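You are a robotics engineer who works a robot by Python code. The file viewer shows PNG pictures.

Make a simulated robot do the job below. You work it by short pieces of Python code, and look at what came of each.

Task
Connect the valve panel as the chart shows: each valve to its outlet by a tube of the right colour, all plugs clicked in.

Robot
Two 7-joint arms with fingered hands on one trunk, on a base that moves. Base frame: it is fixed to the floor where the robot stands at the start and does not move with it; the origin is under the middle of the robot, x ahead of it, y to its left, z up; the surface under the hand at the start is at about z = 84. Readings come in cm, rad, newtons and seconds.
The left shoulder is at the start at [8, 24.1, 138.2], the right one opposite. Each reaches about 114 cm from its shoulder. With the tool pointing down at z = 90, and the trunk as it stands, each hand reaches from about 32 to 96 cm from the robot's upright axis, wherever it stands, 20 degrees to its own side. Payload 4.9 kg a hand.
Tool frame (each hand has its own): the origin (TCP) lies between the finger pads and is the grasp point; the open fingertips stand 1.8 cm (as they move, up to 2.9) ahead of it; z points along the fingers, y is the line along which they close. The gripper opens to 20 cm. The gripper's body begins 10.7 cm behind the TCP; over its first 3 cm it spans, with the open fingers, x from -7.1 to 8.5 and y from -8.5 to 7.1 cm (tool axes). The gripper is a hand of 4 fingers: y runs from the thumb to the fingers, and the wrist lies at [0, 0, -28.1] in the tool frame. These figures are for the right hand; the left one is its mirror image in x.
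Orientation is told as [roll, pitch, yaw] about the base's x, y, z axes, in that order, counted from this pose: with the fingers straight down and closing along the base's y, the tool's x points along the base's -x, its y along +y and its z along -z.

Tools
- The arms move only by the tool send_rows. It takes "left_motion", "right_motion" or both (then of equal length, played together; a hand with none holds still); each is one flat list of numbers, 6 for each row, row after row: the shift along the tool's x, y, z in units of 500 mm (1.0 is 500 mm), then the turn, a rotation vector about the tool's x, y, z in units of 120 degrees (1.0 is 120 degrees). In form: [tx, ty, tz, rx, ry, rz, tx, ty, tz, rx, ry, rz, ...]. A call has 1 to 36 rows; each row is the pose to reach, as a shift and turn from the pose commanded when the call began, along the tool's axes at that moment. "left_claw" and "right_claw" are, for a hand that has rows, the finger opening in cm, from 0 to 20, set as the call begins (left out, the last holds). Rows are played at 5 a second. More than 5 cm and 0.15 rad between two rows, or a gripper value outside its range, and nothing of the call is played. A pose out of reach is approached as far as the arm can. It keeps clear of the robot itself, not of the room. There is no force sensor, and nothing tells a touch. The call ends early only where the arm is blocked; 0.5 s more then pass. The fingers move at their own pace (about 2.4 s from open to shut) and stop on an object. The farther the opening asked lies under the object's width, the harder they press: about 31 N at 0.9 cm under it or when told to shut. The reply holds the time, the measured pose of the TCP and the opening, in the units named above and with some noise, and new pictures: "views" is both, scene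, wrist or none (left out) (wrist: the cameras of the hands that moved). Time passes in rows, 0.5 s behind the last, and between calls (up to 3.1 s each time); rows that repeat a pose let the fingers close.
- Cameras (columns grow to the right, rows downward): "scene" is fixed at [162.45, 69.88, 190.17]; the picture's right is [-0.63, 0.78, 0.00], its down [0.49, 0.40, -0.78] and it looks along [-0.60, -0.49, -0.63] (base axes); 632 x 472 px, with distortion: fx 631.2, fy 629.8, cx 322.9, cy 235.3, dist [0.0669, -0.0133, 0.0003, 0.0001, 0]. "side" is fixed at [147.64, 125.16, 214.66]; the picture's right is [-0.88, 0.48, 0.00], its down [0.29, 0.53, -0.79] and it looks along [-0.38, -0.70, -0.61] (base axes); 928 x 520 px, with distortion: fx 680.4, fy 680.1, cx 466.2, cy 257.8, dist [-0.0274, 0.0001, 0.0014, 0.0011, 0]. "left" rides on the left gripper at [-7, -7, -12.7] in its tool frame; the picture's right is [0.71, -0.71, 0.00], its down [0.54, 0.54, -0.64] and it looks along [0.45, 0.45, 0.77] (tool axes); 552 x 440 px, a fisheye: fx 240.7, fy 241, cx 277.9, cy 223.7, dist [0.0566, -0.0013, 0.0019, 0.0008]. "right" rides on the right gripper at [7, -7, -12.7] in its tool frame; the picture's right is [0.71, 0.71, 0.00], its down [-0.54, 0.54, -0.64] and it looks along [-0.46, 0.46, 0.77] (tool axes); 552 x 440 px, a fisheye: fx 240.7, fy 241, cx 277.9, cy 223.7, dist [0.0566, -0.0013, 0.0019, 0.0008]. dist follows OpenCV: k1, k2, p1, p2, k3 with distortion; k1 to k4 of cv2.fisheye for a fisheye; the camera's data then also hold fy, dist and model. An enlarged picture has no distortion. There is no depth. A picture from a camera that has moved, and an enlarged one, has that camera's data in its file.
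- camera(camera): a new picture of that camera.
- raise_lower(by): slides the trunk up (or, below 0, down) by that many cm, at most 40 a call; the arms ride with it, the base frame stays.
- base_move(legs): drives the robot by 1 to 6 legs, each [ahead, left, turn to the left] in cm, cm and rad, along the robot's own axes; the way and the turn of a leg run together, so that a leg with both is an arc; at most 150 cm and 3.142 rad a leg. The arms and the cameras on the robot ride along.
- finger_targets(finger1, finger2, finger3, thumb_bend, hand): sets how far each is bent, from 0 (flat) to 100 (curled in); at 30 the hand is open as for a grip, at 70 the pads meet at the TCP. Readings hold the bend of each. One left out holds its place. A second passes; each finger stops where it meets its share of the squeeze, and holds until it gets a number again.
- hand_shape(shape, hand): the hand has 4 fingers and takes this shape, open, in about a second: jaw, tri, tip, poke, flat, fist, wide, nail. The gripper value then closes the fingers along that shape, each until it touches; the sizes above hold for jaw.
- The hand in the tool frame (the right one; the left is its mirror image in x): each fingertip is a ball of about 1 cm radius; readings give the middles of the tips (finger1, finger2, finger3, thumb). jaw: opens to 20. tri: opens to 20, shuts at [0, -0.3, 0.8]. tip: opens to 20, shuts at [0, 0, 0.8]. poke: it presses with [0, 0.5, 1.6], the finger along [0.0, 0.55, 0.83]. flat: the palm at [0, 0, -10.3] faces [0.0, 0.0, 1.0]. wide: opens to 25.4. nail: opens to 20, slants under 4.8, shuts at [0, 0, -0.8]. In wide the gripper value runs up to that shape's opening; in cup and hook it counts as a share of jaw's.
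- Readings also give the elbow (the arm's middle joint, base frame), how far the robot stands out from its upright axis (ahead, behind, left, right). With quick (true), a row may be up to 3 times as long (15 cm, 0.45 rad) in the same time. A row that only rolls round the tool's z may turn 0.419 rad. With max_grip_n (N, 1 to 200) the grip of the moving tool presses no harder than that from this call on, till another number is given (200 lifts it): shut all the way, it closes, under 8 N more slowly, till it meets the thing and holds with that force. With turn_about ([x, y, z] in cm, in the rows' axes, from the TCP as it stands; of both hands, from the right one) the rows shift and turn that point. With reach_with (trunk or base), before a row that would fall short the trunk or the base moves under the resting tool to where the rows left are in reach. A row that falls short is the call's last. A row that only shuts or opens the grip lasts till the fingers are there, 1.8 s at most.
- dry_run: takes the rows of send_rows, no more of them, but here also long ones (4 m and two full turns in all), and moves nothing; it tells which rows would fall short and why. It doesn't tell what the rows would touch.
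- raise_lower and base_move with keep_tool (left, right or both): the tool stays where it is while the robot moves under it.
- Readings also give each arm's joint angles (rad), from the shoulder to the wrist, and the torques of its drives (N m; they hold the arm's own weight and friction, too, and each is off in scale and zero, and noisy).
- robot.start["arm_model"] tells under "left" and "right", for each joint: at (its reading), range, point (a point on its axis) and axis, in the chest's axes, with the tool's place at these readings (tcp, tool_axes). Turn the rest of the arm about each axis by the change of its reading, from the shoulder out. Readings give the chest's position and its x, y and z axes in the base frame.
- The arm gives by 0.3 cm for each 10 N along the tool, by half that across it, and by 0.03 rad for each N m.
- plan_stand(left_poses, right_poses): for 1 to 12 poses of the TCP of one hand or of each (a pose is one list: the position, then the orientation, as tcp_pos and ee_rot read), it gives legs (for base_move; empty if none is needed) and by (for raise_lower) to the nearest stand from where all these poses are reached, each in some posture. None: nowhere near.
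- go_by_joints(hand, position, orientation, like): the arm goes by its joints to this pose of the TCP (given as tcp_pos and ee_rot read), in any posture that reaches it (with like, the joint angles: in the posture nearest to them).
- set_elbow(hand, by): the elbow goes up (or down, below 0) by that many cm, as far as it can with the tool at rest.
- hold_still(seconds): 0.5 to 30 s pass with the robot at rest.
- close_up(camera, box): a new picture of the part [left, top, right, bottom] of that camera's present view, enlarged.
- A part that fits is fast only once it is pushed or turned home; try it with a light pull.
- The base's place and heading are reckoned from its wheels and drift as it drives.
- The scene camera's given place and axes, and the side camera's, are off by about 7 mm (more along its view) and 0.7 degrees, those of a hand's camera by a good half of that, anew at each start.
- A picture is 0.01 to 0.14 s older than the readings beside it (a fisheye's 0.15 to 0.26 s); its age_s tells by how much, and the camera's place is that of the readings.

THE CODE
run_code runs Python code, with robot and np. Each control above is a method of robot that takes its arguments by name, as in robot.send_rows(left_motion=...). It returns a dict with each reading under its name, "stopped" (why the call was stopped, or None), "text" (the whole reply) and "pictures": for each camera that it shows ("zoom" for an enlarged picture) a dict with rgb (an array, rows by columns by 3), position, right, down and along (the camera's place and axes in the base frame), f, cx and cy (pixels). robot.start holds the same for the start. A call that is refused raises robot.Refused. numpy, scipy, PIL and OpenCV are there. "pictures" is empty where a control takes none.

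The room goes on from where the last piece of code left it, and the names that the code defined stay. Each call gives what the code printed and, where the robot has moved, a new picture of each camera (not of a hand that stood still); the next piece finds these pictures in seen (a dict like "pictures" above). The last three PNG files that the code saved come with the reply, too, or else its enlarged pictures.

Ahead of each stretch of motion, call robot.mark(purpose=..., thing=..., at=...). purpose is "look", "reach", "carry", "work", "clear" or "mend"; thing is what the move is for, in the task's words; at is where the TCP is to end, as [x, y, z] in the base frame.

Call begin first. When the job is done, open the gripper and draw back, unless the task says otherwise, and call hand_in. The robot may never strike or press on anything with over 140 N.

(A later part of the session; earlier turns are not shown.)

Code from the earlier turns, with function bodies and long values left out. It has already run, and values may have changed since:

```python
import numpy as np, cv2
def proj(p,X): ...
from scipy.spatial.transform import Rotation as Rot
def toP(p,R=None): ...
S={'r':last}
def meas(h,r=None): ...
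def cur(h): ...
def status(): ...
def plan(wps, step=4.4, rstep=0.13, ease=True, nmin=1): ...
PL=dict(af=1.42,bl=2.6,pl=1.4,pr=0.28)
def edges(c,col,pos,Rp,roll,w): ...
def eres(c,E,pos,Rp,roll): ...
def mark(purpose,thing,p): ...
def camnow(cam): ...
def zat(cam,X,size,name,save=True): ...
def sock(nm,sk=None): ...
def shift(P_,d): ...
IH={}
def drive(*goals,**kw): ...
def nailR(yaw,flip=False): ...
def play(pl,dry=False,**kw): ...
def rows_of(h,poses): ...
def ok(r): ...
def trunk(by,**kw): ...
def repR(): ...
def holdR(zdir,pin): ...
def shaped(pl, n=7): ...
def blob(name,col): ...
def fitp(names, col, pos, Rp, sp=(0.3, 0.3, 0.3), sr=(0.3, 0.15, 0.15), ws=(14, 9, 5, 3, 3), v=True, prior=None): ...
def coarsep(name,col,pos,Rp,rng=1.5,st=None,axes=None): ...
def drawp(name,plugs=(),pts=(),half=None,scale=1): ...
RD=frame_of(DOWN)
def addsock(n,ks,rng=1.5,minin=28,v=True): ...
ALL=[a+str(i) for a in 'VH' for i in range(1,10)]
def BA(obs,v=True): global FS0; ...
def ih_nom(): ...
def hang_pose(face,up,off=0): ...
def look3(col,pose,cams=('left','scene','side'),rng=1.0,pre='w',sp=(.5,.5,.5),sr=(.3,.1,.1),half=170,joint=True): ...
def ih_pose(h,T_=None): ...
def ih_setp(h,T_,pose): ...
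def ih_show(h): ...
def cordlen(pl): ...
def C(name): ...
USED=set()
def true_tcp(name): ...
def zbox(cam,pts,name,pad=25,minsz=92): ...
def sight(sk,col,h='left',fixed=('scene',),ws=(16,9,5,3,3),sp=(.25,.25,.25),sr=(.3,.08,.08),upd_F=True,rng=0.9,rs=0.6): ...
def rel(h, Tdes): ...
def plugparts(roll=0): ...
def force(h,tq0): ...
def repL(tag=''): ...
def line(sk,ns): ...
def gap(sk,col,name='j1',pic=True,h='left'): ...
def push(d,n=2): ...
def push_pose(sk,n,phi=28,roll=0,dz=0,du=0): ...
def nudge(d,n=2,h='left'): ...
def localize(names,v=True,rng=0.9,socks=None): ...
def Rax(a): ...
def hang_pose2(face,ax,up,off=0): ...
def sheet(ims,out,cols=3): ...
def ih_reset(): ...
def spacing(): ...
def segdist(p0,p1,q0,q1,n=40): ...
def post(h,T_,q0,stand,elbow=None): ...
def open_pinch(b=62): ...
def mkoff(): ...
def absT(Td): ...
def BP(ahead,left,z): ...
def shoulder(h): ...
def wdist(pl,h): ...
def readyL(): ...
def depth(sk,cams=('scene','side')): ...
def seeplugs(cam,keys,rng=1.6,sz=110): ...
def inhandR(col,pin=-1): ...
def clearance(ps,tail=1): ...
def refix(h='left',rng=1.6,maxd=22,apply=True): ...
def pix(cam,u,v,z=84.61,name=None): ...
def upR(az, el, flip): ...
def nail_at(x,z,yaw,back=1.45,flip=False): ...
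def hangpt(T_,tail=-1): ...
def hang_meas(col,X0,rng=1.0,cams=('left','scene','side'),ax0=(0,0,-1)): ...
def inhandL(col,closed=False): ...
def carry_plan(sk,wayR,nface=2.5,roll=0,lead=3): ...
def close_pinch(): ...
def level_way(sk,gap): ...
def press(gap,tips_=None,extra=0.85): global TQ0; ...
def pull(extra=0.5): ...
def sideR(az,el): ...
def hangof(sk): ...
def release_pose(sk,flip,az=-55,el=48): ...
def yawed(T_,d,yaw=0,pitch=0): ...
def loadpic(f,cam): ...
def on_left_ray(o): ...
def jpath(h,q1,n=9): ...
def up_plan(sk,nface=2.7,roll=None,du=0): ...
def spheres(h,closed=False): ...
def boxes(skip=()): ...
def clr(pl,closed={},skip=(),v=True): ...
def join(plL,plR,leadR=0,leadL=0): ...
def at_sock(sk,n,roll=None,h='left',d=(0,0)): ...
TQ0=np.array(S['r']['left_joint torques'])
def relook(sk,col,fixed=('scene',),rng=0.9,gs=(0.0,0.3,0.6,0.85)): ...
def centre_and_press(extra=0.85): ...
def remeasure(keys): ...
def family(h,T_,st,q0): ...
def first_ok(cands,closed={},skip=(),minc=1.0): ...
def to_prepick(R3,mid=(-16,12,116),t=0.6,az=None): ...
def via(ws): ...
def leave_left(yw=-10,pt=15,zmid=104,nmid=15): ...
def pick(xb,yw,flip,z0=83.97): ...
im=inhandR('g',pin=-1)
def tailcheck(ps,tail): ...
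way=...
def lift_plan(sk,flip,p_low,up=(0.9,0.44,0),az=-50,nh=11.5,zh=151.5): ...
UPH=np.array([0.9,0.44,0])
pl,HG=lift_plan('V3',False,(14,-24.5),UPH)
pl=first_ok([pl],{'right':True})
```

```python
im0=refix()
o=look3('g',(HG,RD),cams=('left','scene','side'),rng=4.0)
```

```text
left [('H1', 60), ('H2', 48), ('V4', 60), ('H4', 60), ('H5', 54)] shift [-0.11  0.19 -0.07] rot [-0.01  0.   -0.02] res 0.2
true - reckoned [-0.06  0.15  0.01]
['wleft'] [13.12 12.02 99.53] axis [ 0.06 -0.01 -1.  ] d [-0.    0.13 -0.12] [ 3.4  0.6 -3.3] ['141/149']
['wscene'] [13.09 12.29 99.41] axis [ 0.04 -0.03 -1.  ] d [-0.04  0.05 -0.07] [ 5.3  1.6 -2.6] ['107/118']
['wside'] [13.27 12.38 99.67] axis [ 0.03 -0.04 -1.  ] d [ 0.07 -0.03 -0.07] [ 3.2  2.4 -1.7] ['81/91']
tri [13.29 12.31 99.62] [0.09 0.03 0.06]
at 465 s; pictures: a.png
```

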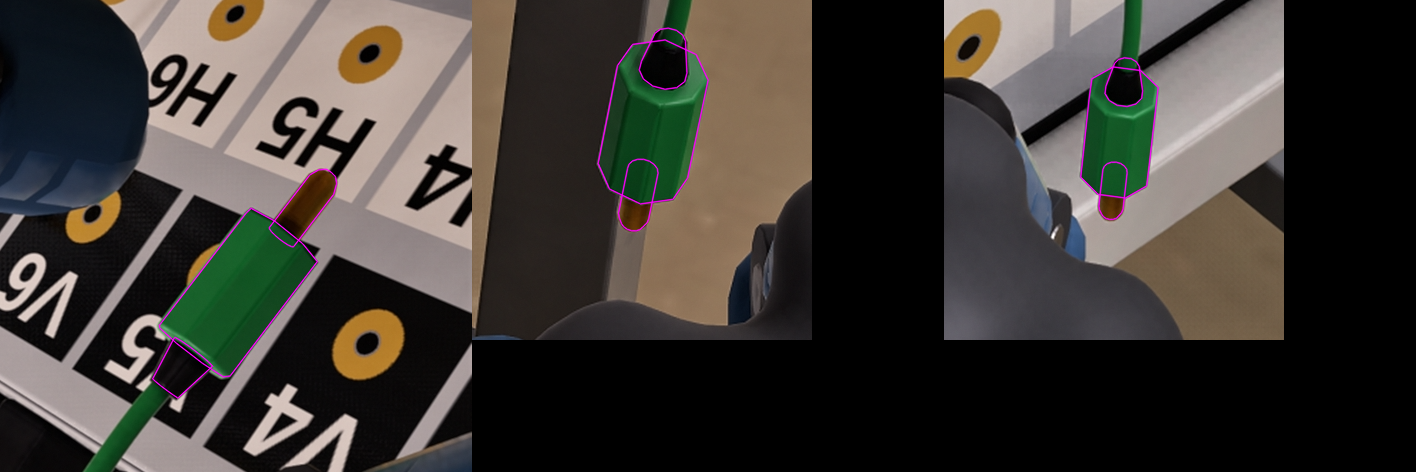

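```python
def approach(X,ax,up,thing,off=3.5):
    e=(toP(*meas('left'))[0]-cur('left')[0])*0.0
    Tg=hang_pose2(X,ax,up,0); p2=first_ok([plan({'left':[hang_pose2(X,ax,up,off),Tg]},step=2.4)])
    if p2: mark('reach',thing,Tg[0]); play(p2); status()
X1=o['X']; X,ax=hang_meas('g',X1,rng=0.8)
if np.linalg.norm(X-X1)<0.22: approach(X,ax,UPH,'green tube')
```

```text
['wleft'] [13.23 12.13 99.57] axis [ 0.05 -0.02 -1.  ] d [ 0.05  0.12 -0.12] [ 1.4  1.  -2.9] ['134/147']
['wscene'] [13.24 12.33 99.61] axis [ 0.04 -0.03 -1.  ] d [ 0.01  0.03 -0.06] [ 4.9  1.7 -2.4] ['107/117']
['wside'] [13.2  12.3  99.58] axis [ 0.03 -0.04 -1.  ] d [ 0.1  -0.01 -0.03] [ 3.2  2.4 -1.6] ['83/94']
tri [13.28 12.31 99.62] [0.08 0.03 0.05]
joint [13.32 12.34 99.66] [ 0.01 -0.04 -1.  ] 173
rows 5 every row is in reach
left panel 6.5 (row 4, at [ 6.   0.  -1.2]); V1 7.2 (row 1, at [ 6.   0.  -1.2]); blocks 7.9 (row 4, at [ 7.3  0.  -4.5])
candidate 0
t 466.3 base [-0.36 70.51] -90.0 chest z 138.43
left tcp [ 13.78  12.61 102.09] err [-0.15 -0.13  0.12] [ 0.08 -0.06 -0.34] elbow [ 60.8   38.49 146.53] q [ 1.06  1.81 -2.26  2.25 -0.32 -0.08  1.64] bend [57.0, 100.0, 57.0, 93.0]
right tcp [ 13.44  11.76 151.54] err [-0.09  0.11  0.04] [0.03 0.05 0.24] elbow [-42.9   22.6  147.93] q [ 0.52  1.74 -1.07  2.34  0.82 -1.3  -0.31] bend [26.0, 73.0, 26.0, 63.0]
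at 466 s; pictures: scene, left, side, a.png
```

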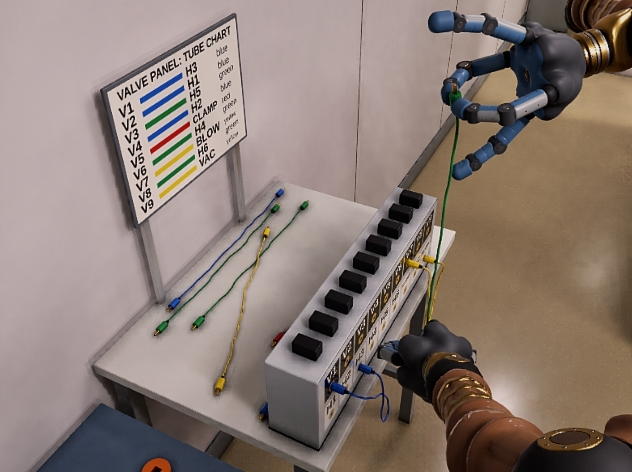

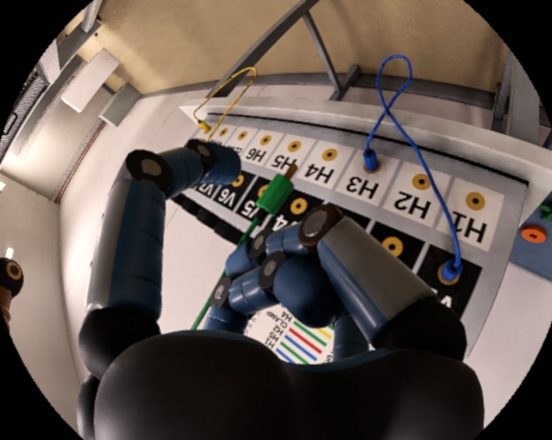

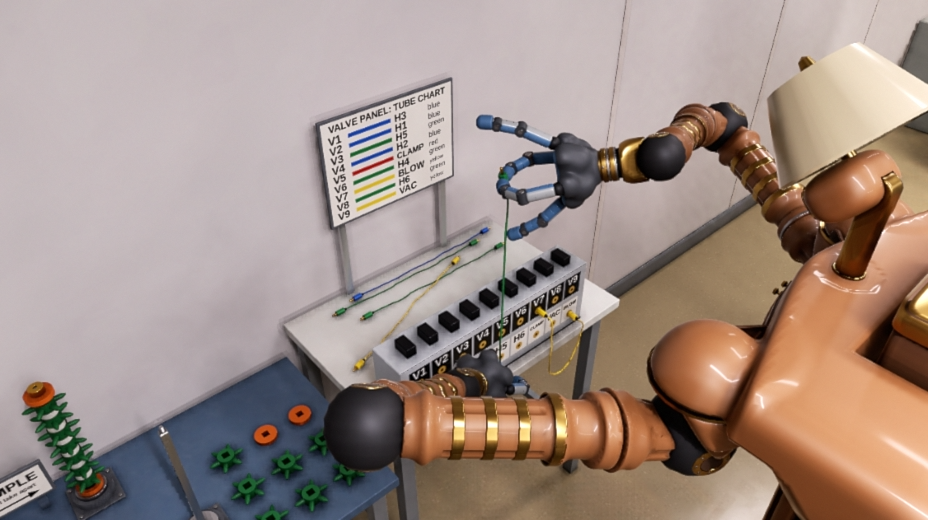

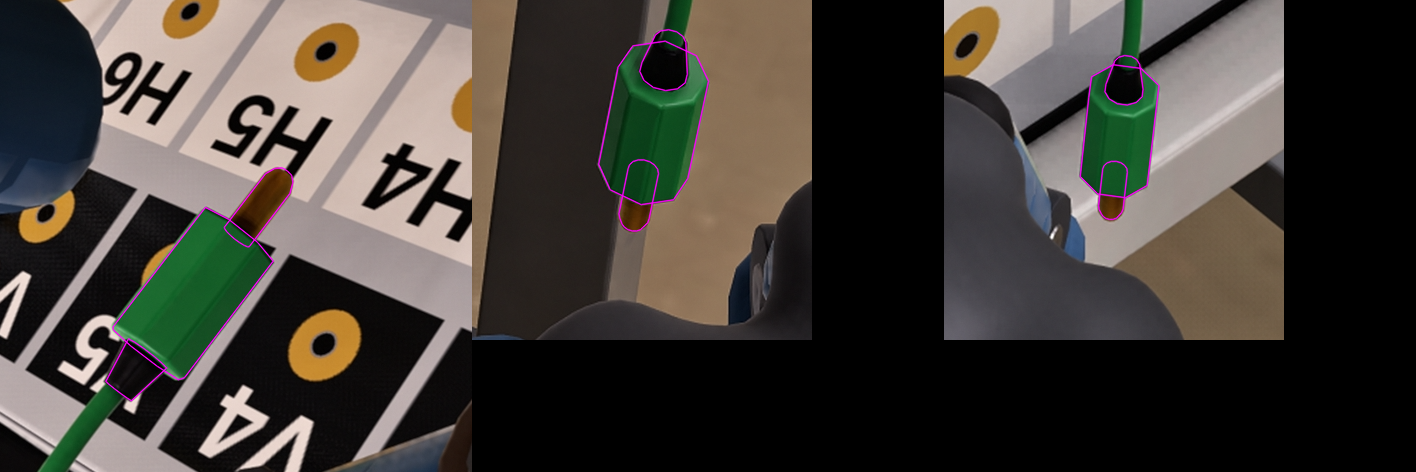

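```python
im=inhandL('g'); sheet([im],'a',1); ih_reset(); ROLL=5; AXS=np.array([0,-1,0.])
def holder_ways(sk,flip):
    u=sock(sk)[0]
    return [[(np.array([u-15,11,138.]),upR(-25,15,flip)),(np.array([u-23,16,108.]),upR(-25,30,flip))],
            [(np.array([u-15,11,138.]),upR(-15,15,flip)),(np.array([u-23,16,108.]),upR(-15,30,flip))],
            [(np.array([u-14,10,140.]),upR(-30,25,flip)),(np.array([u-24,14,124.]),upR(-25,30,flip))]]
pl=first_ok((carry_plan('V3',w,nface=2.6,roll=ROLL) for w in holder_ways('V3',False)),{'left':True,'right':True}); print(cordlen(pl))
```

```text
left face from pinch (ax,left,up) [ 1.89  0.38 -0.02] axis left/up deg [-0.1 -0.1]
edges 164
rows 22 every row is in reach
left panel 3.5 (row 21, at [1.5 0.  0.9]); blocks 4.9 (row 21, at [ 0.  -4.5 -5. ]); H3 6.7 (row 21, at [-1.5  0.   0.9])
right panel 12.3 (row 13, at [ 0.  -6.3 -4.6]); blocks 12.4 (row 12, at [ 0.  -6.3 -4.6]); V7 12.9 (row 13, at [ 0.  -4.5 -2.4])
hands 13.9 (row 18)
candidate 0
[49. 47. 45. 43. 41. 39. 36. 34. 32. 30. 28. 27. 26. 25. 26. 26. 26. 26. 26. 26. 27. 27.]
at 466 s; pictures: scene, side, a.png
```

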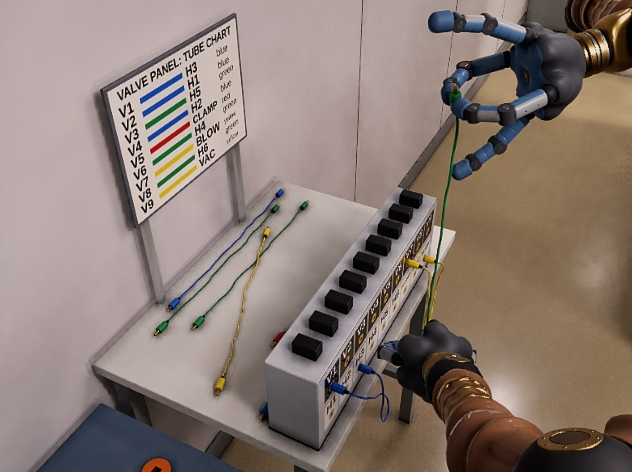

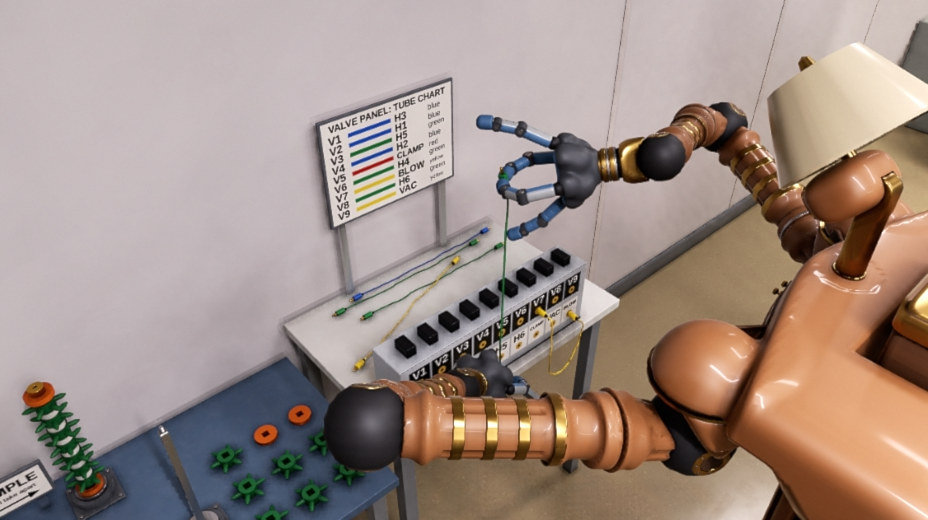

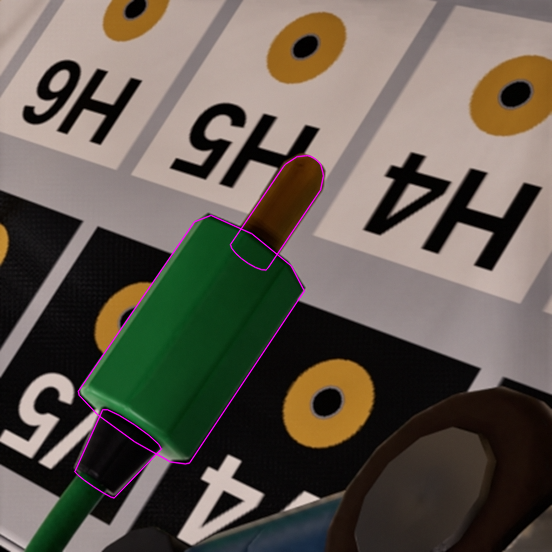

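```python
if close_pinch():
    mark('carry','green tube',pl['left'][-1][0]); play(pl); status(); print(spacing(),S['r']['right_opening'])
```

```text
bend [66.0, 100.0, 66.0, 93.0] spacing 3.58
t 473.9 base [-0.36 70.51] -90.0 chest z 138.26
left tcp [12.6   5.14 98.27] err [-0.26 -0.03 -0.16] [-0.08 -0.07 -0.14] elbow [ 42.37  23.7  151.37] q [ 0.51  1.93 -2.36  2.25  0.47 -0.98 -0.82] bend [67.0, 100.0, 66.0, 93.0]
right tcp [ -9.98  15.84 107.81] err [ 0.23 -0.16 -0.19] [-0.2  -0.09  0.09] elbow [-64.35  52.4  120.81] q [ 1.42  1.19 -1.87  2.37  1.32 -0.61 -1.83] bend [26.0, 73.0, 26.0, 63.0]
2.87643877042429 1.11
at 474 s; pictures: scene, right, left, side
```

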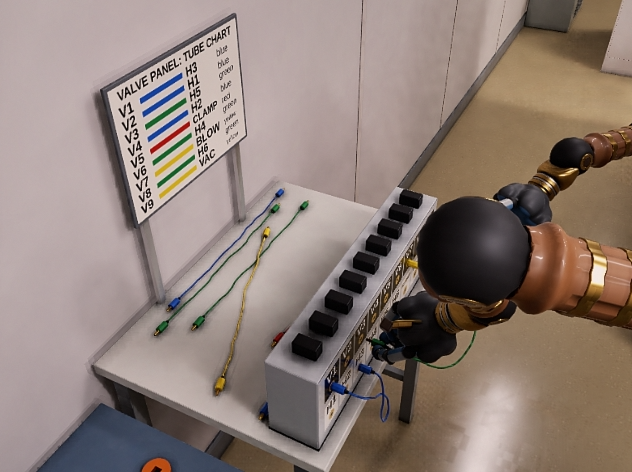

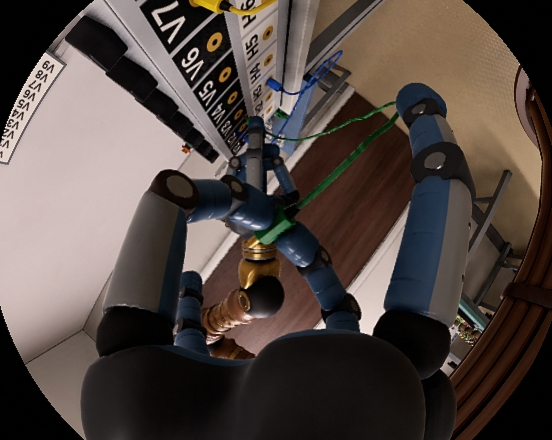

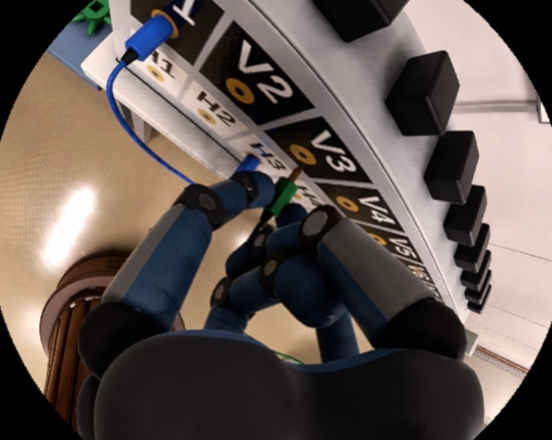

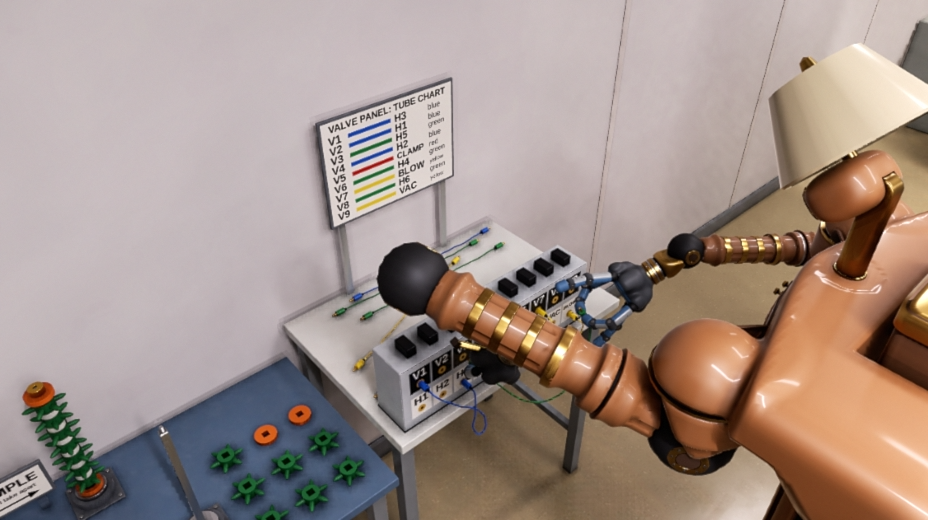

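```python
def sight2(sk,col,fixed=('scene',)):
    global TQ0
    f1=sight(sk,col,fixed=fixed); t=np.array(S['r']['left_fingertips']); print('tips',t[[0,2]].ravel(),'left by tips %.2f'%(-(t[0,0]+t[2,0])/2)); TQ0=np.array(S['r']['left_joint torques']); mkoff(); print('off',S['off'][0])
sight2('V3','g')
```

```text
left [('V3', 60), ('V2', 59), ('V3', 60), ('V4', 59), ('H2', 57)] shift [-0.15 -0.05  0.17] rot [ 0.01  0.07 -0.08] res 0.3
scene [('V2', 45), ('V3', 60), ('V4', 45), ('H4', 25)] shift [-0.01 -0.01  0.01] rot [ 0. -0.  0.] res 0.2
['i1', 'iscene'] [12.3   2.22 97.34] axis [ 0.04 -0.99  0.11] d [ 0.09 -0.05 -0.22] [-7.5 -6.8  1.6] ['120/204', '65/125']
left face from pinch (ax,left,up) [ 2.09 -0.05 -0.4 ] axis left/up deg [2.  6.7]
tip - socket (u,n,z) [-0.43  0.79 -0.04] face [-0.49  2.22 -0.2 ] axis err deg (u,z) [2.4 6.5]
tips [-1.35 -0.13  1.1   1.52 -0.04  1.27] left by tips -0.08
off [-0.16 -0.26  0.17]
at 474 s; pictures: a.png
```

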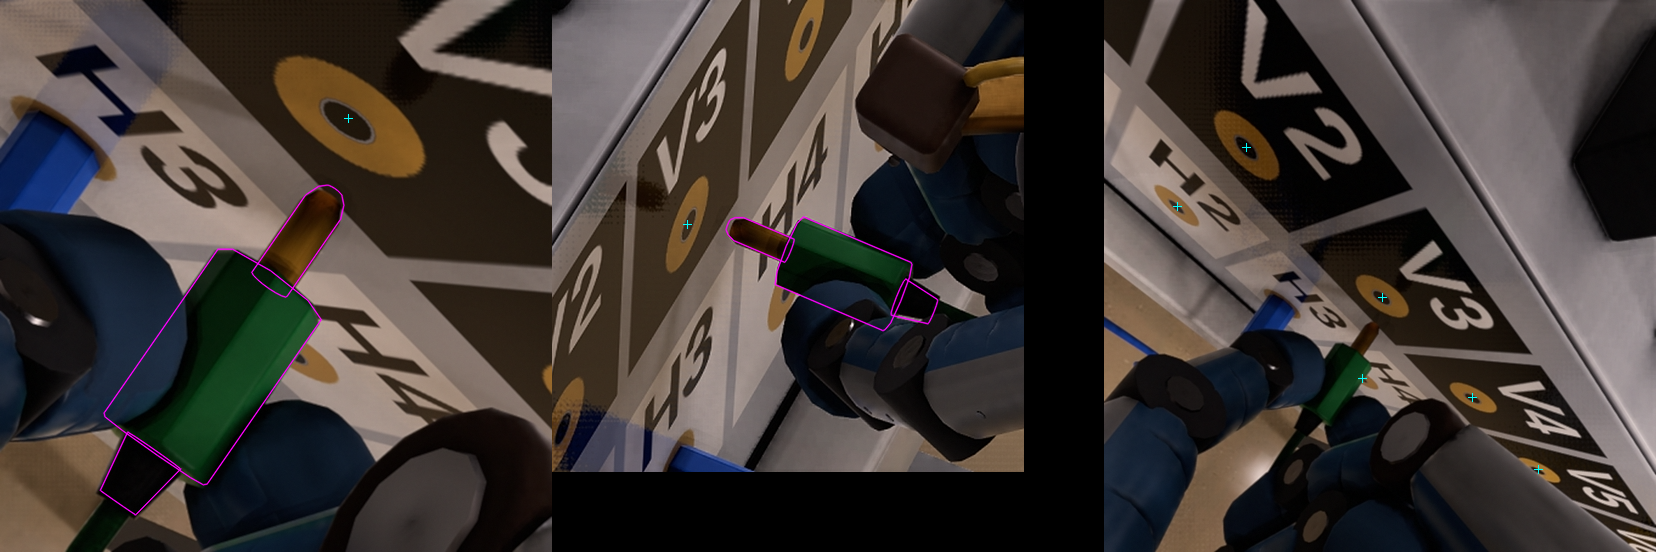

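```python
def sight(sk,col,h='left',fixed=('scene',),rng=0.9,rs=0.6,use_tips=True):
    if use_tips:
        t=np.array(S['r']['left_fingertips']); ih_reset(); IH['left']['p']=IH['left']['p']+[(t[0,0]+t[2,0])/2-0.11,0,0]
    P0=ih_pose(h); s0=sock(sk); cn=camnow(h)
    near=[k for k in ALL if k not in USED and np.linalg.norm(sock(k)-s0)<14 and np.linalg.norm(proj(cn,sock(k))[0]-[278,224])<265]
    zat(h,P0[0],92,'i1',0); zbox(h,[sock(k) for k in near]+[s0],'i1w')
    res=localize(['i1','i1w'],rng=rng,socks=near); Tt=true_tcp('i1'); P0=ih_pose(h,Tt); ns=['i1']
    for c in fixed:
        zat(c,(P0[0]+s0)/2,{'scene':70,'side':100,'right':92}[c],'i'+c,0)
        if c=='right':
            cr=camnow(c); nr=[k for k in ALL if k not in USED and np.linalg.norm(sock(k)-s0)<26 and np.linalg.norm(proj(cr,sock(k))[0]-[278,224])<250]
            zbox(c,[sock(k) for k in nr]+[s0],'irw'); localize(['iright','irw'],rng=0.9,socks=nr)
        else: localize(['i'+c],rng=rs,socks=[k for k in ALL if np.linalg.norm(sock(k)-s0)<11])
        ns.append('i'+c)
    p0,_=coarsep('i1',col,*P0,rng=0.6,axes=[P0[1][:,0],P0[1][:,2]]); best=None
    for ro in (0,15,30):
        R0_=P0[1]@Rot.from_euler('x',np.radians(ro)).as_matrix()
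        p,R_=fitp(ns,col,p0,R0_,sp=(.25,.05,.25),sr=(.3,.025,.035),ws=(10,6,4,3),v=False,prior=(P0[0],R0_))
        sc=[(np.abs(eres(C(n),E,p,R_,0))<1.3).sum() if len(E) else 0 for n in ns for E in [edges(C(n),col,p,R_,0,3)[0]]]
        if best is None or sum(sc)>sum(best[0]): best=(sc,p,R_)
    f1=best[1:]; ih_setp(h,Tt,f1); ih_show(h); print('edges',best[0])
    tip=f1[0]+f1[1][:,0]*PL['pl']; print('tip - socket (u,n,z)',tip-s0,'face',f1[0]-s0,'axis err deg (u,z)',np.degrees(f1[1][[0,2],0]).round(1))
    S['Tt']=Tt; S['plug']=f1; S['tip']=tip-s0
    sheet([drawp('i1',[f1],[s0])]+[drawp(n,[f1],[s0],half=236) for n in ns[1:]]+[drawp('i1w',[],[sock(k) for k in near])],'a',4)
    return f1
sight2('V3','g',('scene',)); sight2('V3','g',('scene','right'))
```

```text
left [('V3', 60), ('V2', 60), ('V3', 60), ('V4', 57), ('H2', 56)] shift [-0.15 -0.05  0.17] rot [ 0.01  0.07 -0.08] res 0.3
scene [('V2', 45), ('V3', 60), ('V4', 45), ('H4', 25)] shift [-0.01 -0.01  0.01] rot [ 0. -0.  0.] res 0.2
left face from pinch (ax,left,up) [ 1.98  0.01 -0.28] axis left/up deg [-0.8  1.4]
edges [np.int64(134), np.int64(78)]
tip - socket (u,n,z) [-0.44  0.89 -0.06] face [-0.42  2.33 -0.09] axis err deg (u,z) [-0.8  1.4]
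tips [-1.35 -0.13  1.1   1.52 -0.04  1.27] left by tips -0.08
off [-0.16 -0.26  0.16]
left [('V3', 60), ('V2', 59), ('V3', 60), ('V4', 59), ('V5', 30), ('H2', 59)] shift [-0.16 -0.05  0.17] rot [ 0.02  0.06 -0.08] res 0.4
scene [('V2', 45), ('V3', 60), ('V4', 44), ('H4', 26)] shift [-0.01 -0.01  0.01] rot [ 0. -0.  0.] res 0.2
right [('V2', 60), ('V3', 60), ('V4', 60), ('V5', 47), ('H1', 54), ('H2', 59), ('V3', 44), ('V4', 53), ('V5', 60), ('V6', 60), ('H4', 47), ('H5', 57), ('H6', 39)] shift [-0.01 -0.37 -0.02] rot [-0.09  0.19  0.07] res 0.4
left face from pinch (ax,left,up) [ 2.01 -0.02 -0.34] axis left/up deg [-0.3  0.9]
edges [np.int64(130), np.int64(84), np.int64(35)]
tip - socket (u,n,z) [-0.47  0.86 -0.13] face [-0.46  2.3  -0.15] axis err deg (u,z) [-0.3  0.9]
tips [-1.35 -0.13  1.1   1.52 -0.04  1.27] left by tips -0.08
off [-0.16 -0.26  0.16]
at 474 s; pictures: a.png
```

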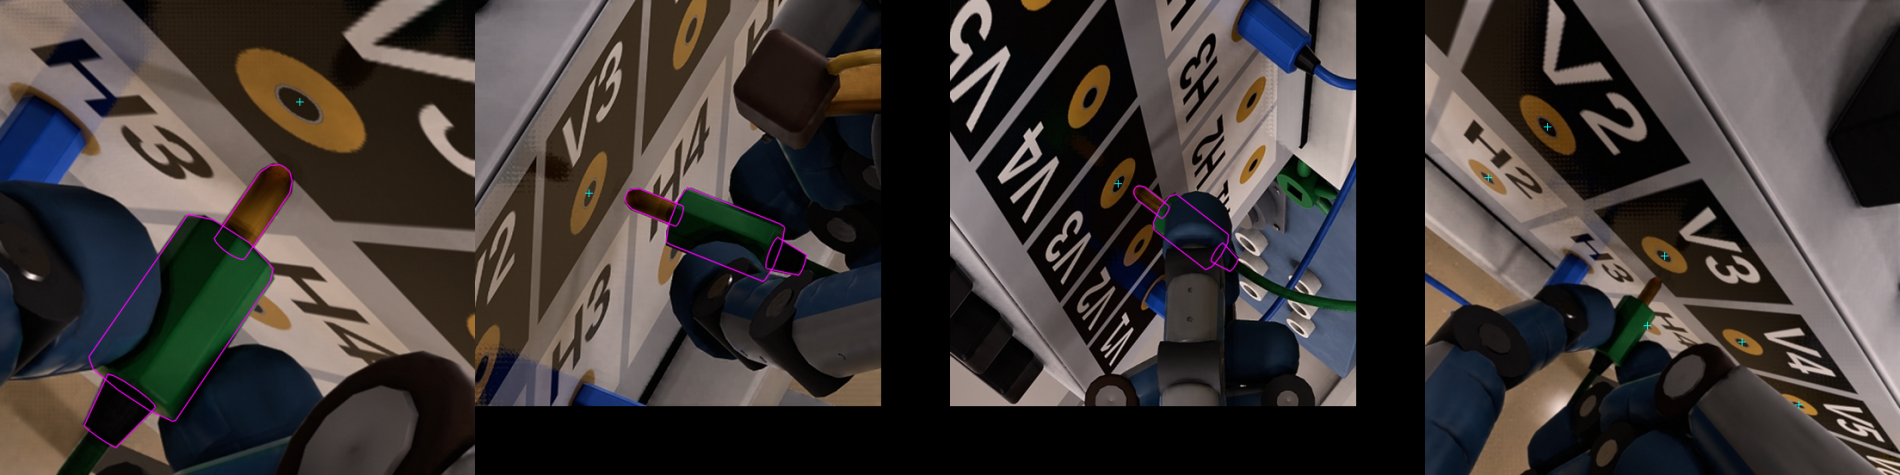

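```python
def tipnow(sk):
    pm,Rm_=toP(*meas('left')); S['Tt']=(pm+S['off'][0],S['off'][1]@Rm_); p,R=ih_pose('left',S['Tt']); return p+R[:,0]*PL['pl']-sock(sk)
def insert(sk,thing,last=0.3):
    mark('work',thing,at_sock(sk,0.4)[0]); t=tipnow(sk)
    if np.hypot(t[0],t[2])>0.22:
        play({'left':line(sk,[max(1.95,t[1]+PL['pl']-0.3),1.95])}); t=tipnow(sk); print('tip now',t)
        if np.hypot(t[0],t[2])>0.3: return
    ns=[n for n in (2.2,1.85,1.55,1.25,0.95,0.62) if n<t[1]+PL['pl']-0.1]+[last]
    play({'left':line(sk,ns)}); repL('in'); print('tip',tipnow(sk))
insert('V3','green tube')
```

```text
tip now [-0.    0.46  0.15]
in err [-0.24  0.15 -0.08] F on plug [ 0. -7.  1.] tips [-1.62  0.18  1.08  1.36  0.37  1.18]
tip [ 0.01 -0.92 -0.1 ]
at 477 s; pictures: scene, left, side
```

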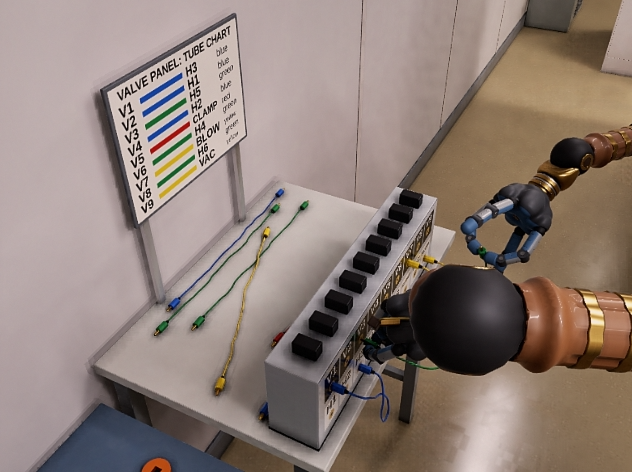

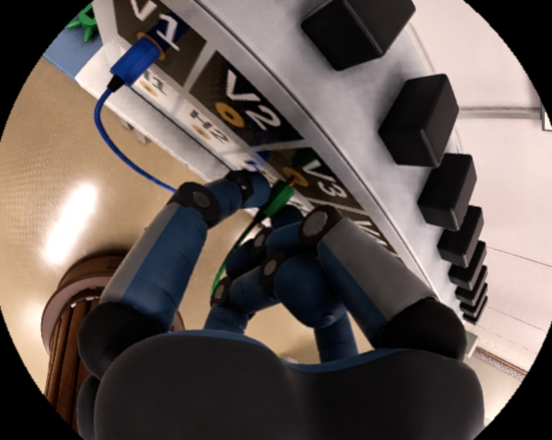

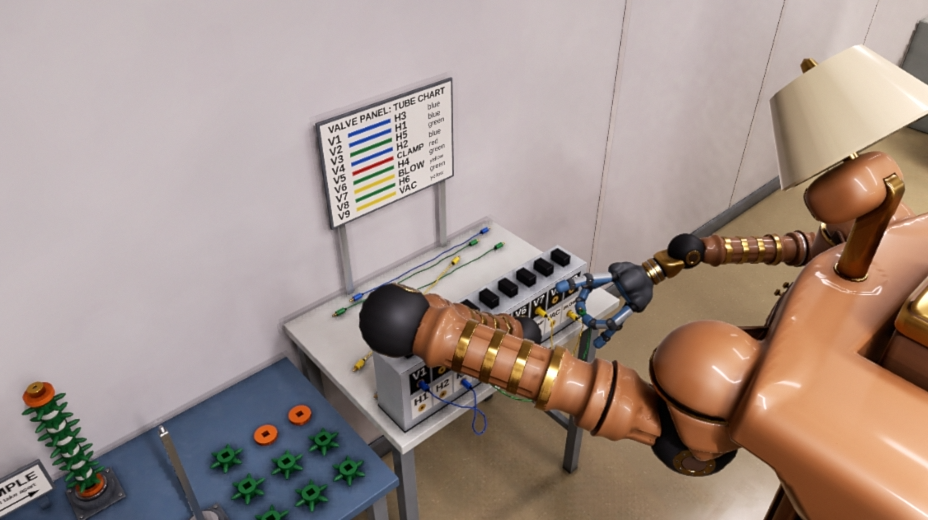

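```python
ims=relook('V3','g',gs=(0.6,0.85)); sheet(ims,'a',2); repL()
def level_way(sk,gap,roll=0):
    return [absT(push_pose(sk,gap+1.95,30,roll=(ROLL+roll)/2,dz=-0.1)),absT(push_pose(sk,gap+2.0,3,roll=roll,dz=-0.25))]
pl=first_ok([plan({'left':level_way('V3',S['gap'])},rstep=0.14)],minc=0.3)
```

```text
left [('V2', 60)] shift [-0.14 -0.24  0.11] rot [0.   0.01 0.  ] res 0.0
gap 0.90 axis(u,z) [-1.5  7.6] 176 grip point [ 0.18  2.68 -0.32] tips [ 1.67  2.6  -0.28 -1.32  2.69 -0.21]
 err [-0.24  0.15 -0.08] F on plug [ 0. -7.  1.] tips [-1.62  0.18  1.08  1.36  0.37  1.18]
rows 8 every row is in reach
left panel 1.6 (row 0, at [4.  0.  0.9]); blocks 3.4 (row 0, at [ 0.  -4.5 -5. ]); V1 4.2 (row 0, at [-7.3  0.  -4.5])
candidate 0
at 477 s; pictures: scene, side, a.png
```

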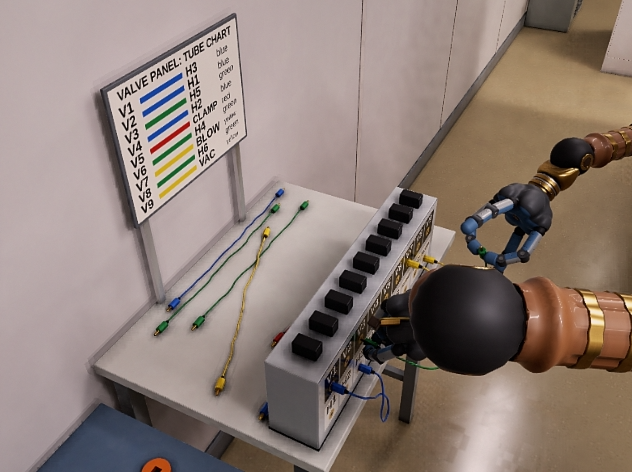

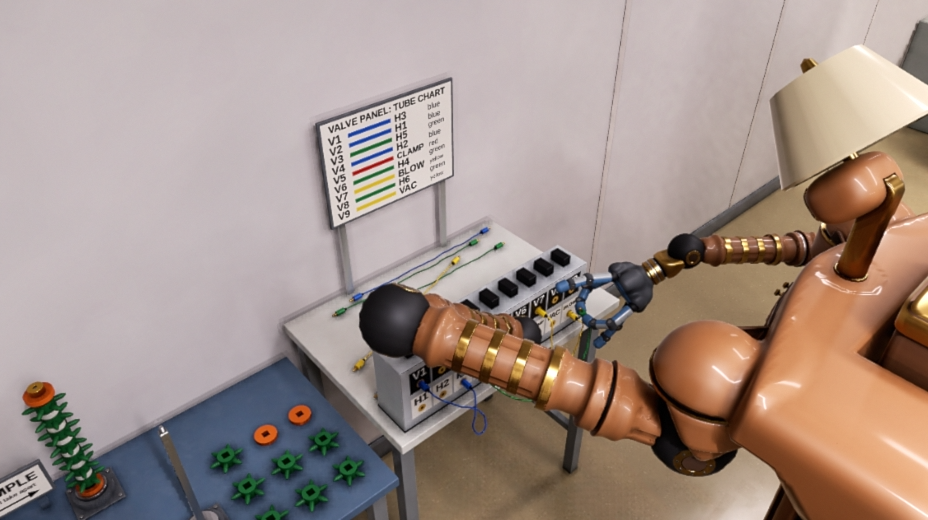

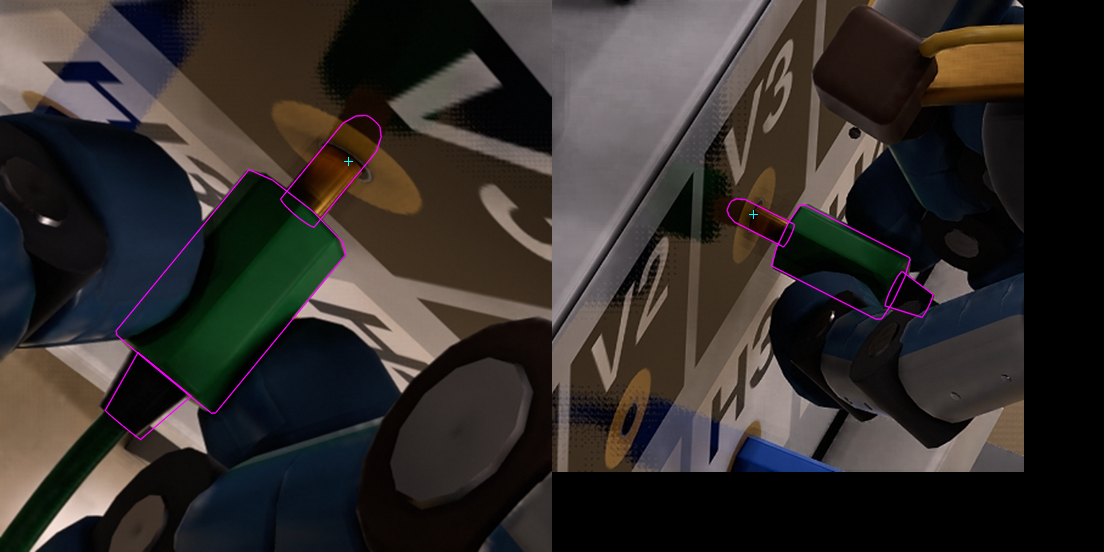

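```python
nudge([-0.15,-0.12,0.36],2); repL('straighten')
```

```text
straighten err [-0.11  0.09 -0.13] F on plug [-1. -5.  3.] tips [-1.66  0.02  1.12  1.36  0.37  1.18]
at 478 s; pictures: scene, left, side
```

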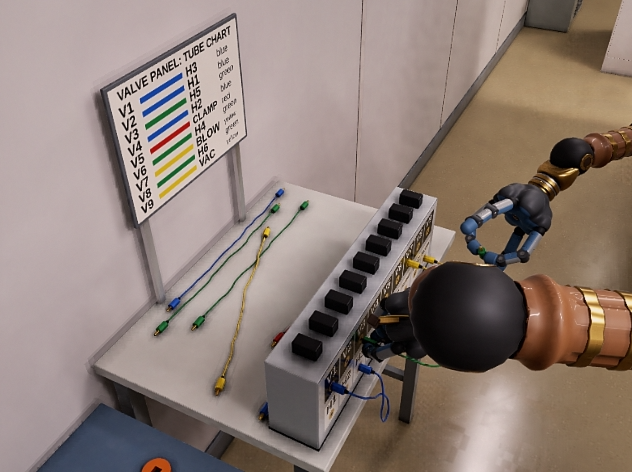

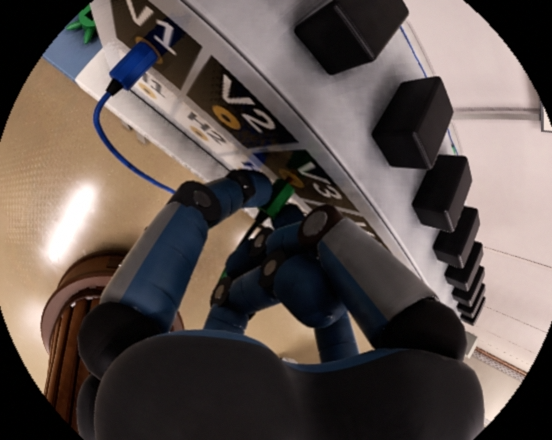

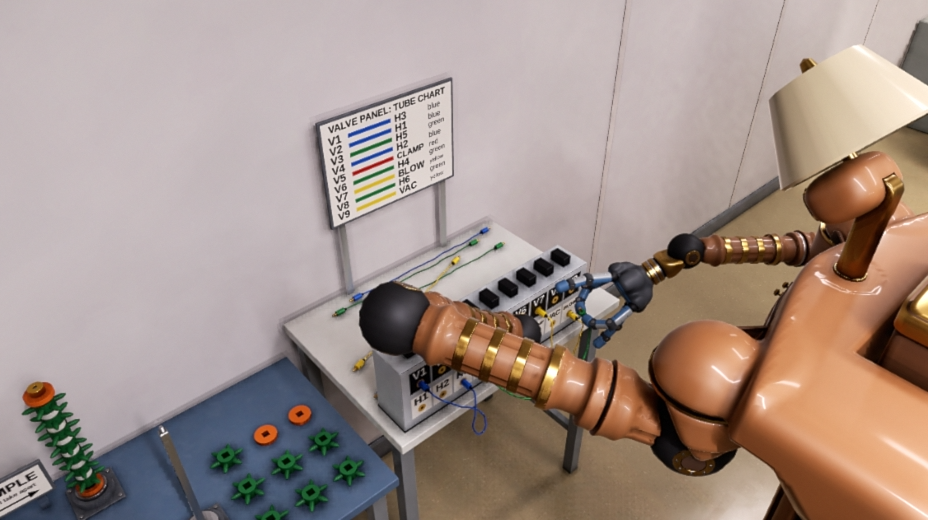

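```python
ims=relook('V3','g',gs=(0.6,0.85)); sheet(ims,'a',2); repL()
```

```text
left [('V2', 60)] shift [-0.06 -0.12  0.05] rot [0. 0. 0.] res 0.0
gap 0.64 axis(u,z) [-3.5  0.8] 168 grip point [ 0.17  2.44 -0.05] tips [ 1.71  2.3   0.16 -1.33  2.52  0.16]
 err [-0.11  0.09 -0.13] F on plug [-1. -5.  3.] tips [-1.66  0.02  1.12  1.36  0.37  1.18]
at 478 s; pictures: a.png
```

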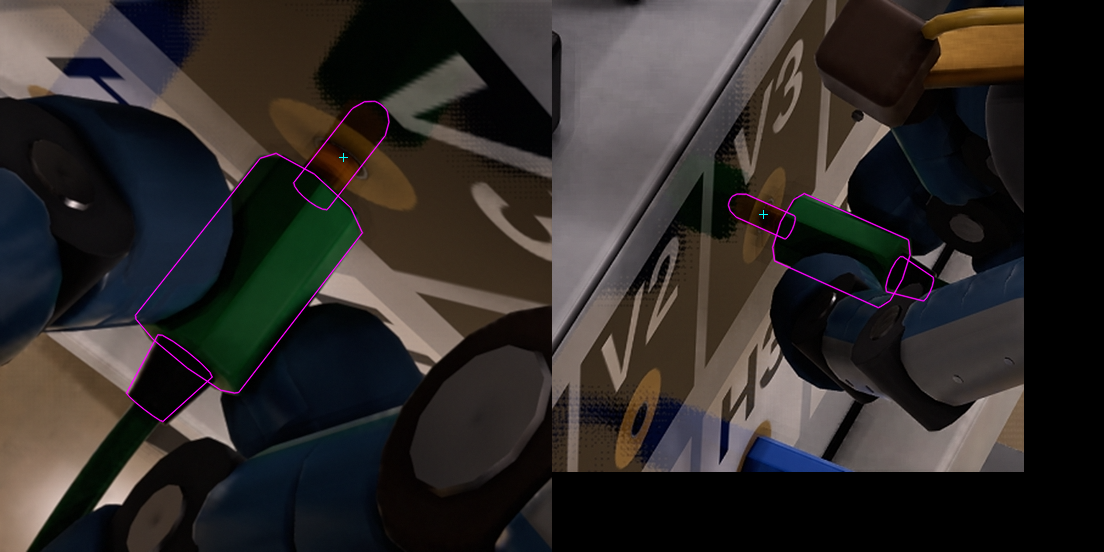

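```python
def insert(sk,thing,last=0.25):
    mark('work',thing,at_sock(sk,0.4)[0]); t=tipnow(sk)
    if np.hypot(t[0],t[2])>0.22:
        play({'left':line(sk,[max(1.95,t[1]+PL['pl']-0.3),1.95])}); t=tipnow(sk); print('tip now',t)
        if np.hypot(t[0],t[2])>0.3: return
    ns=[n for n in (2.2,1.85,1.55,1.25,0.95,0.62) if n<t[1]+PL['pl']-0.1]+[last]
    up=np.array([np.sin(np.radians(ROLL)),0,np.cos(np.radians(ROLL))])
    play({'left':[shift(T_,up*np.interp(n,[0.25,0.62,0.95,1.25],[0.27,0.2,0.1,0])) for n,T_ in zip(ns,line(sk,ns))]}); repL('in'); print('tip',tipnow(sk))
def to_level(sk,roll=0,b=63):
    pl=first_ok([plan({'left':level_way(sk,min(S['gap'],0.7),roll)},rstep=0.14)],minc=-0.8)
    if pl: open_pinch(b); play(pl); status()
to_level('V3')
```

```text
rows 8 every row is in reach
left panel 1.5 (row 0, at [4.  0.  0.9]); blocks 3.3 (row 0, at [ 0.  -4.5 -5. ]); V1 4.3 (row 0, at [-7.3  0.  -4.5])
candidate 0
bend [63.0, 100.0, 63.0, 92.0] spacing 5.43
t 481.7 base [-0.36 70.51] -90.0 chest z 138.32
left tcp [12.68  3.66 97.32] err [-0.26 -0.14  0.14] [ 0.17  0.06 -0.07] elbow [ 47.45  28.8  121.36] q [ 0.67  1.26 -2.43  2.07 -0.65 -1.71 -1.05] bend [63.0, 100.0, 63.0, 93.0]
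right tcp [-10.15  15.83 107.75] err [ 0.06 -0.17 -0.25] [-0.15 -0.11  0.07] elbow [-64.58  52.21 120.7 ] q [ 1.42  1.19 -1.86  2.37  1.32 -0.61 -1.83] bend [26.0, 73.0, 26.0, 63.0]
at 482 s; pictures: scene, left, side
```

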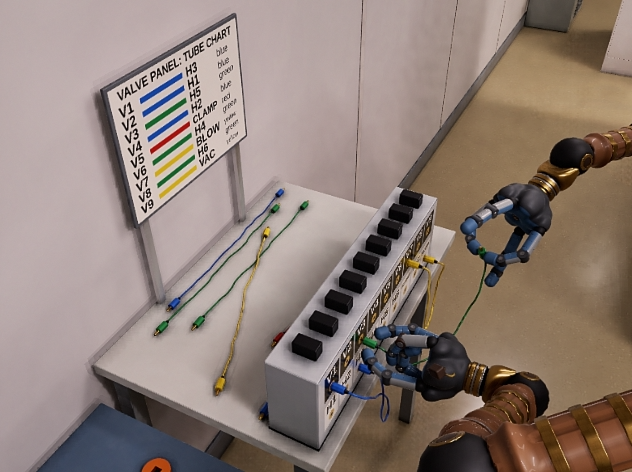

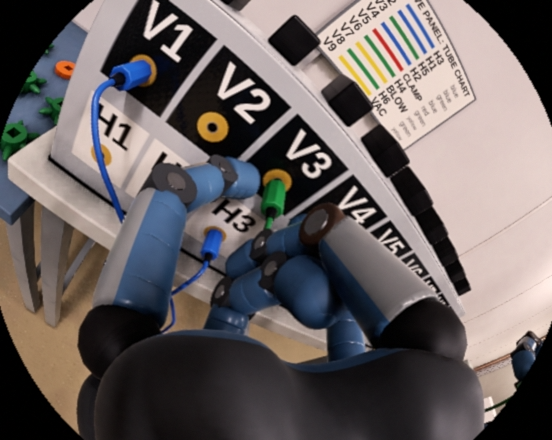

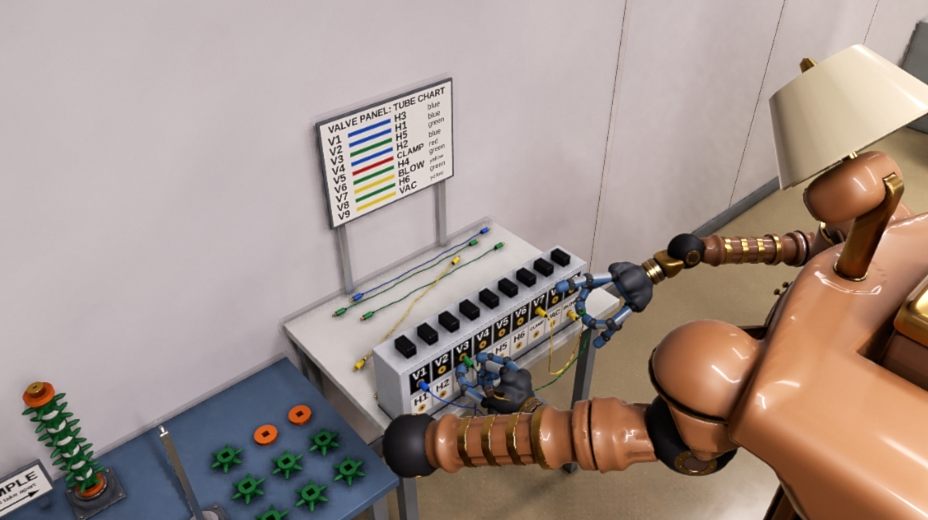

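```python
def level_press(sk,col,extra=0.7,fixed=('scene',)):
    ims=relook(sk,col,gs=(0.6,0.85),fixed=fixed); sheet(ims,'b',2); d=S['ctr']-S['tips'].mean(0)
    if np.abs(d).max()<0.7 and 0.3<S['gap']<1.0: centre_and_press(extra)
    else: print('not pressing',d)
level_press('V3','g')
```

```text
left [('V2', 60)] shift [-0.14 -0.09  0.19] rot [0.   0.01 0.  ] res 0.0
gap 0.71 axis(u,z) [-0.4  5.2] 201 grip point [ 0.04  2.51 -0.26] tips [ 2.5   2.74 -0.24 -2.93  2.79 -0.2 ]
rows 5 every row is in reach
bend [66.0, 100.0, 67.0, 93.0] spacing 2.90
push err [-0.12  0.28 -0.07] F on plug [-0. -2.  2.] tips [-1.3  -0.03  1.05  1.59 -0.1   1.16]
e0 [-0.15  0.12  0.09] spacing 2.89
at 496 s; pictures: scene, left, side, b.png
```

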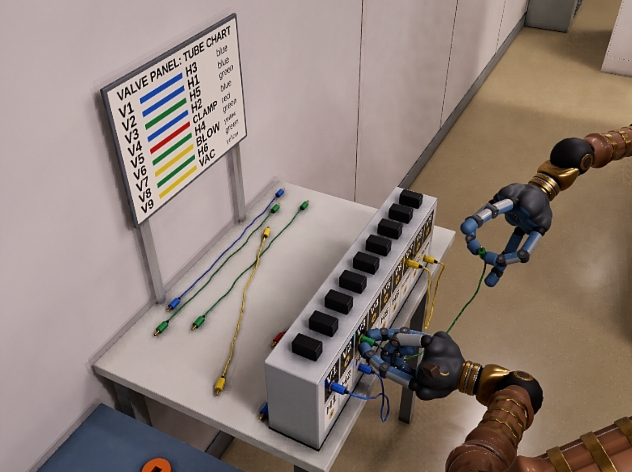

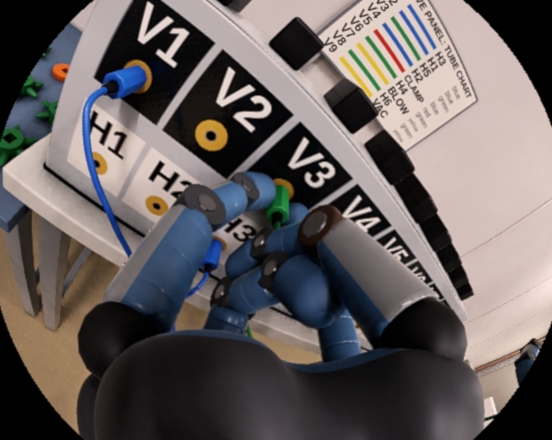

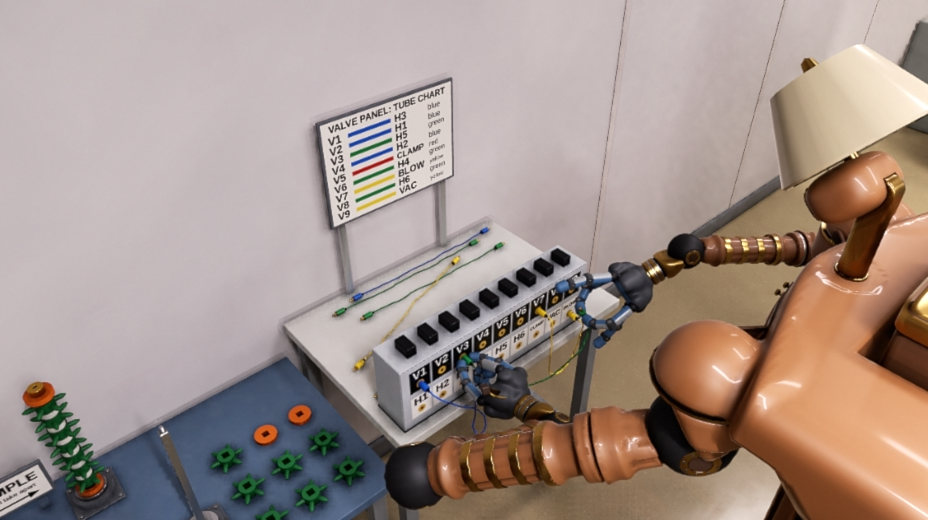

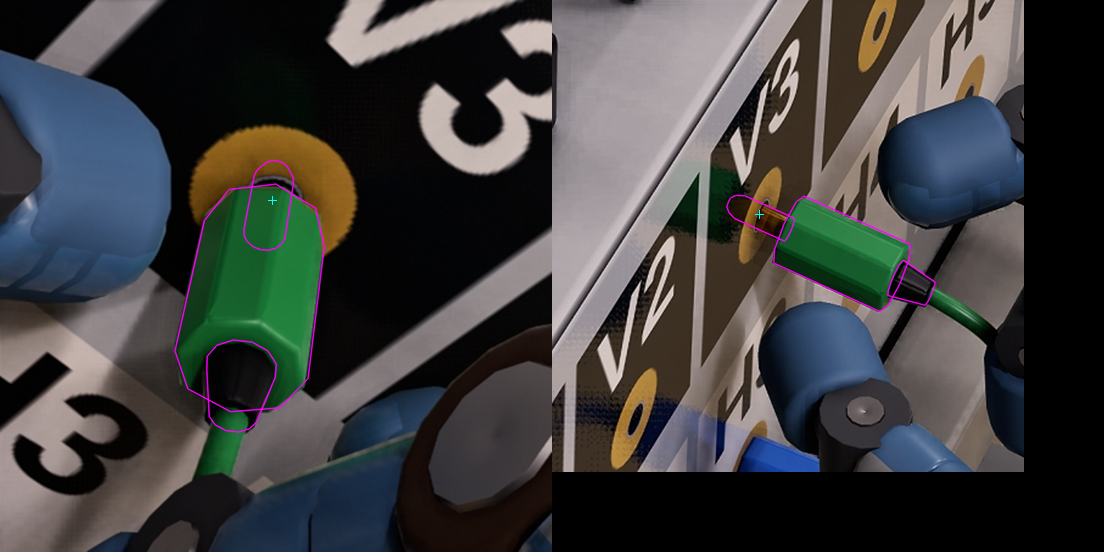

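```python
def home_pull(sk,col,fixed=('scene',)):
    ims=relook(sk,col,gs=(0,0.3),fixed=fixed); repL(); sheet(ims,'b',2)
    if S['gap']<0.13: pull(0.45)
home_pull('V3','g')
```

```text
gap 0.19 axis(u,z) [0.5 1.6] 141 grip point [-0.01  1.99 -0.05] tips [ 1.39  1.49 -0.13 -1.5   1.37 -0.07]
 err [-0.12  0.28 -0.07] F on plug [-0. -2.  2.] tips [-1.3  -0.03  1.05  1.59 -0.1   1.16]
at 502 s; pictures: b.png
```

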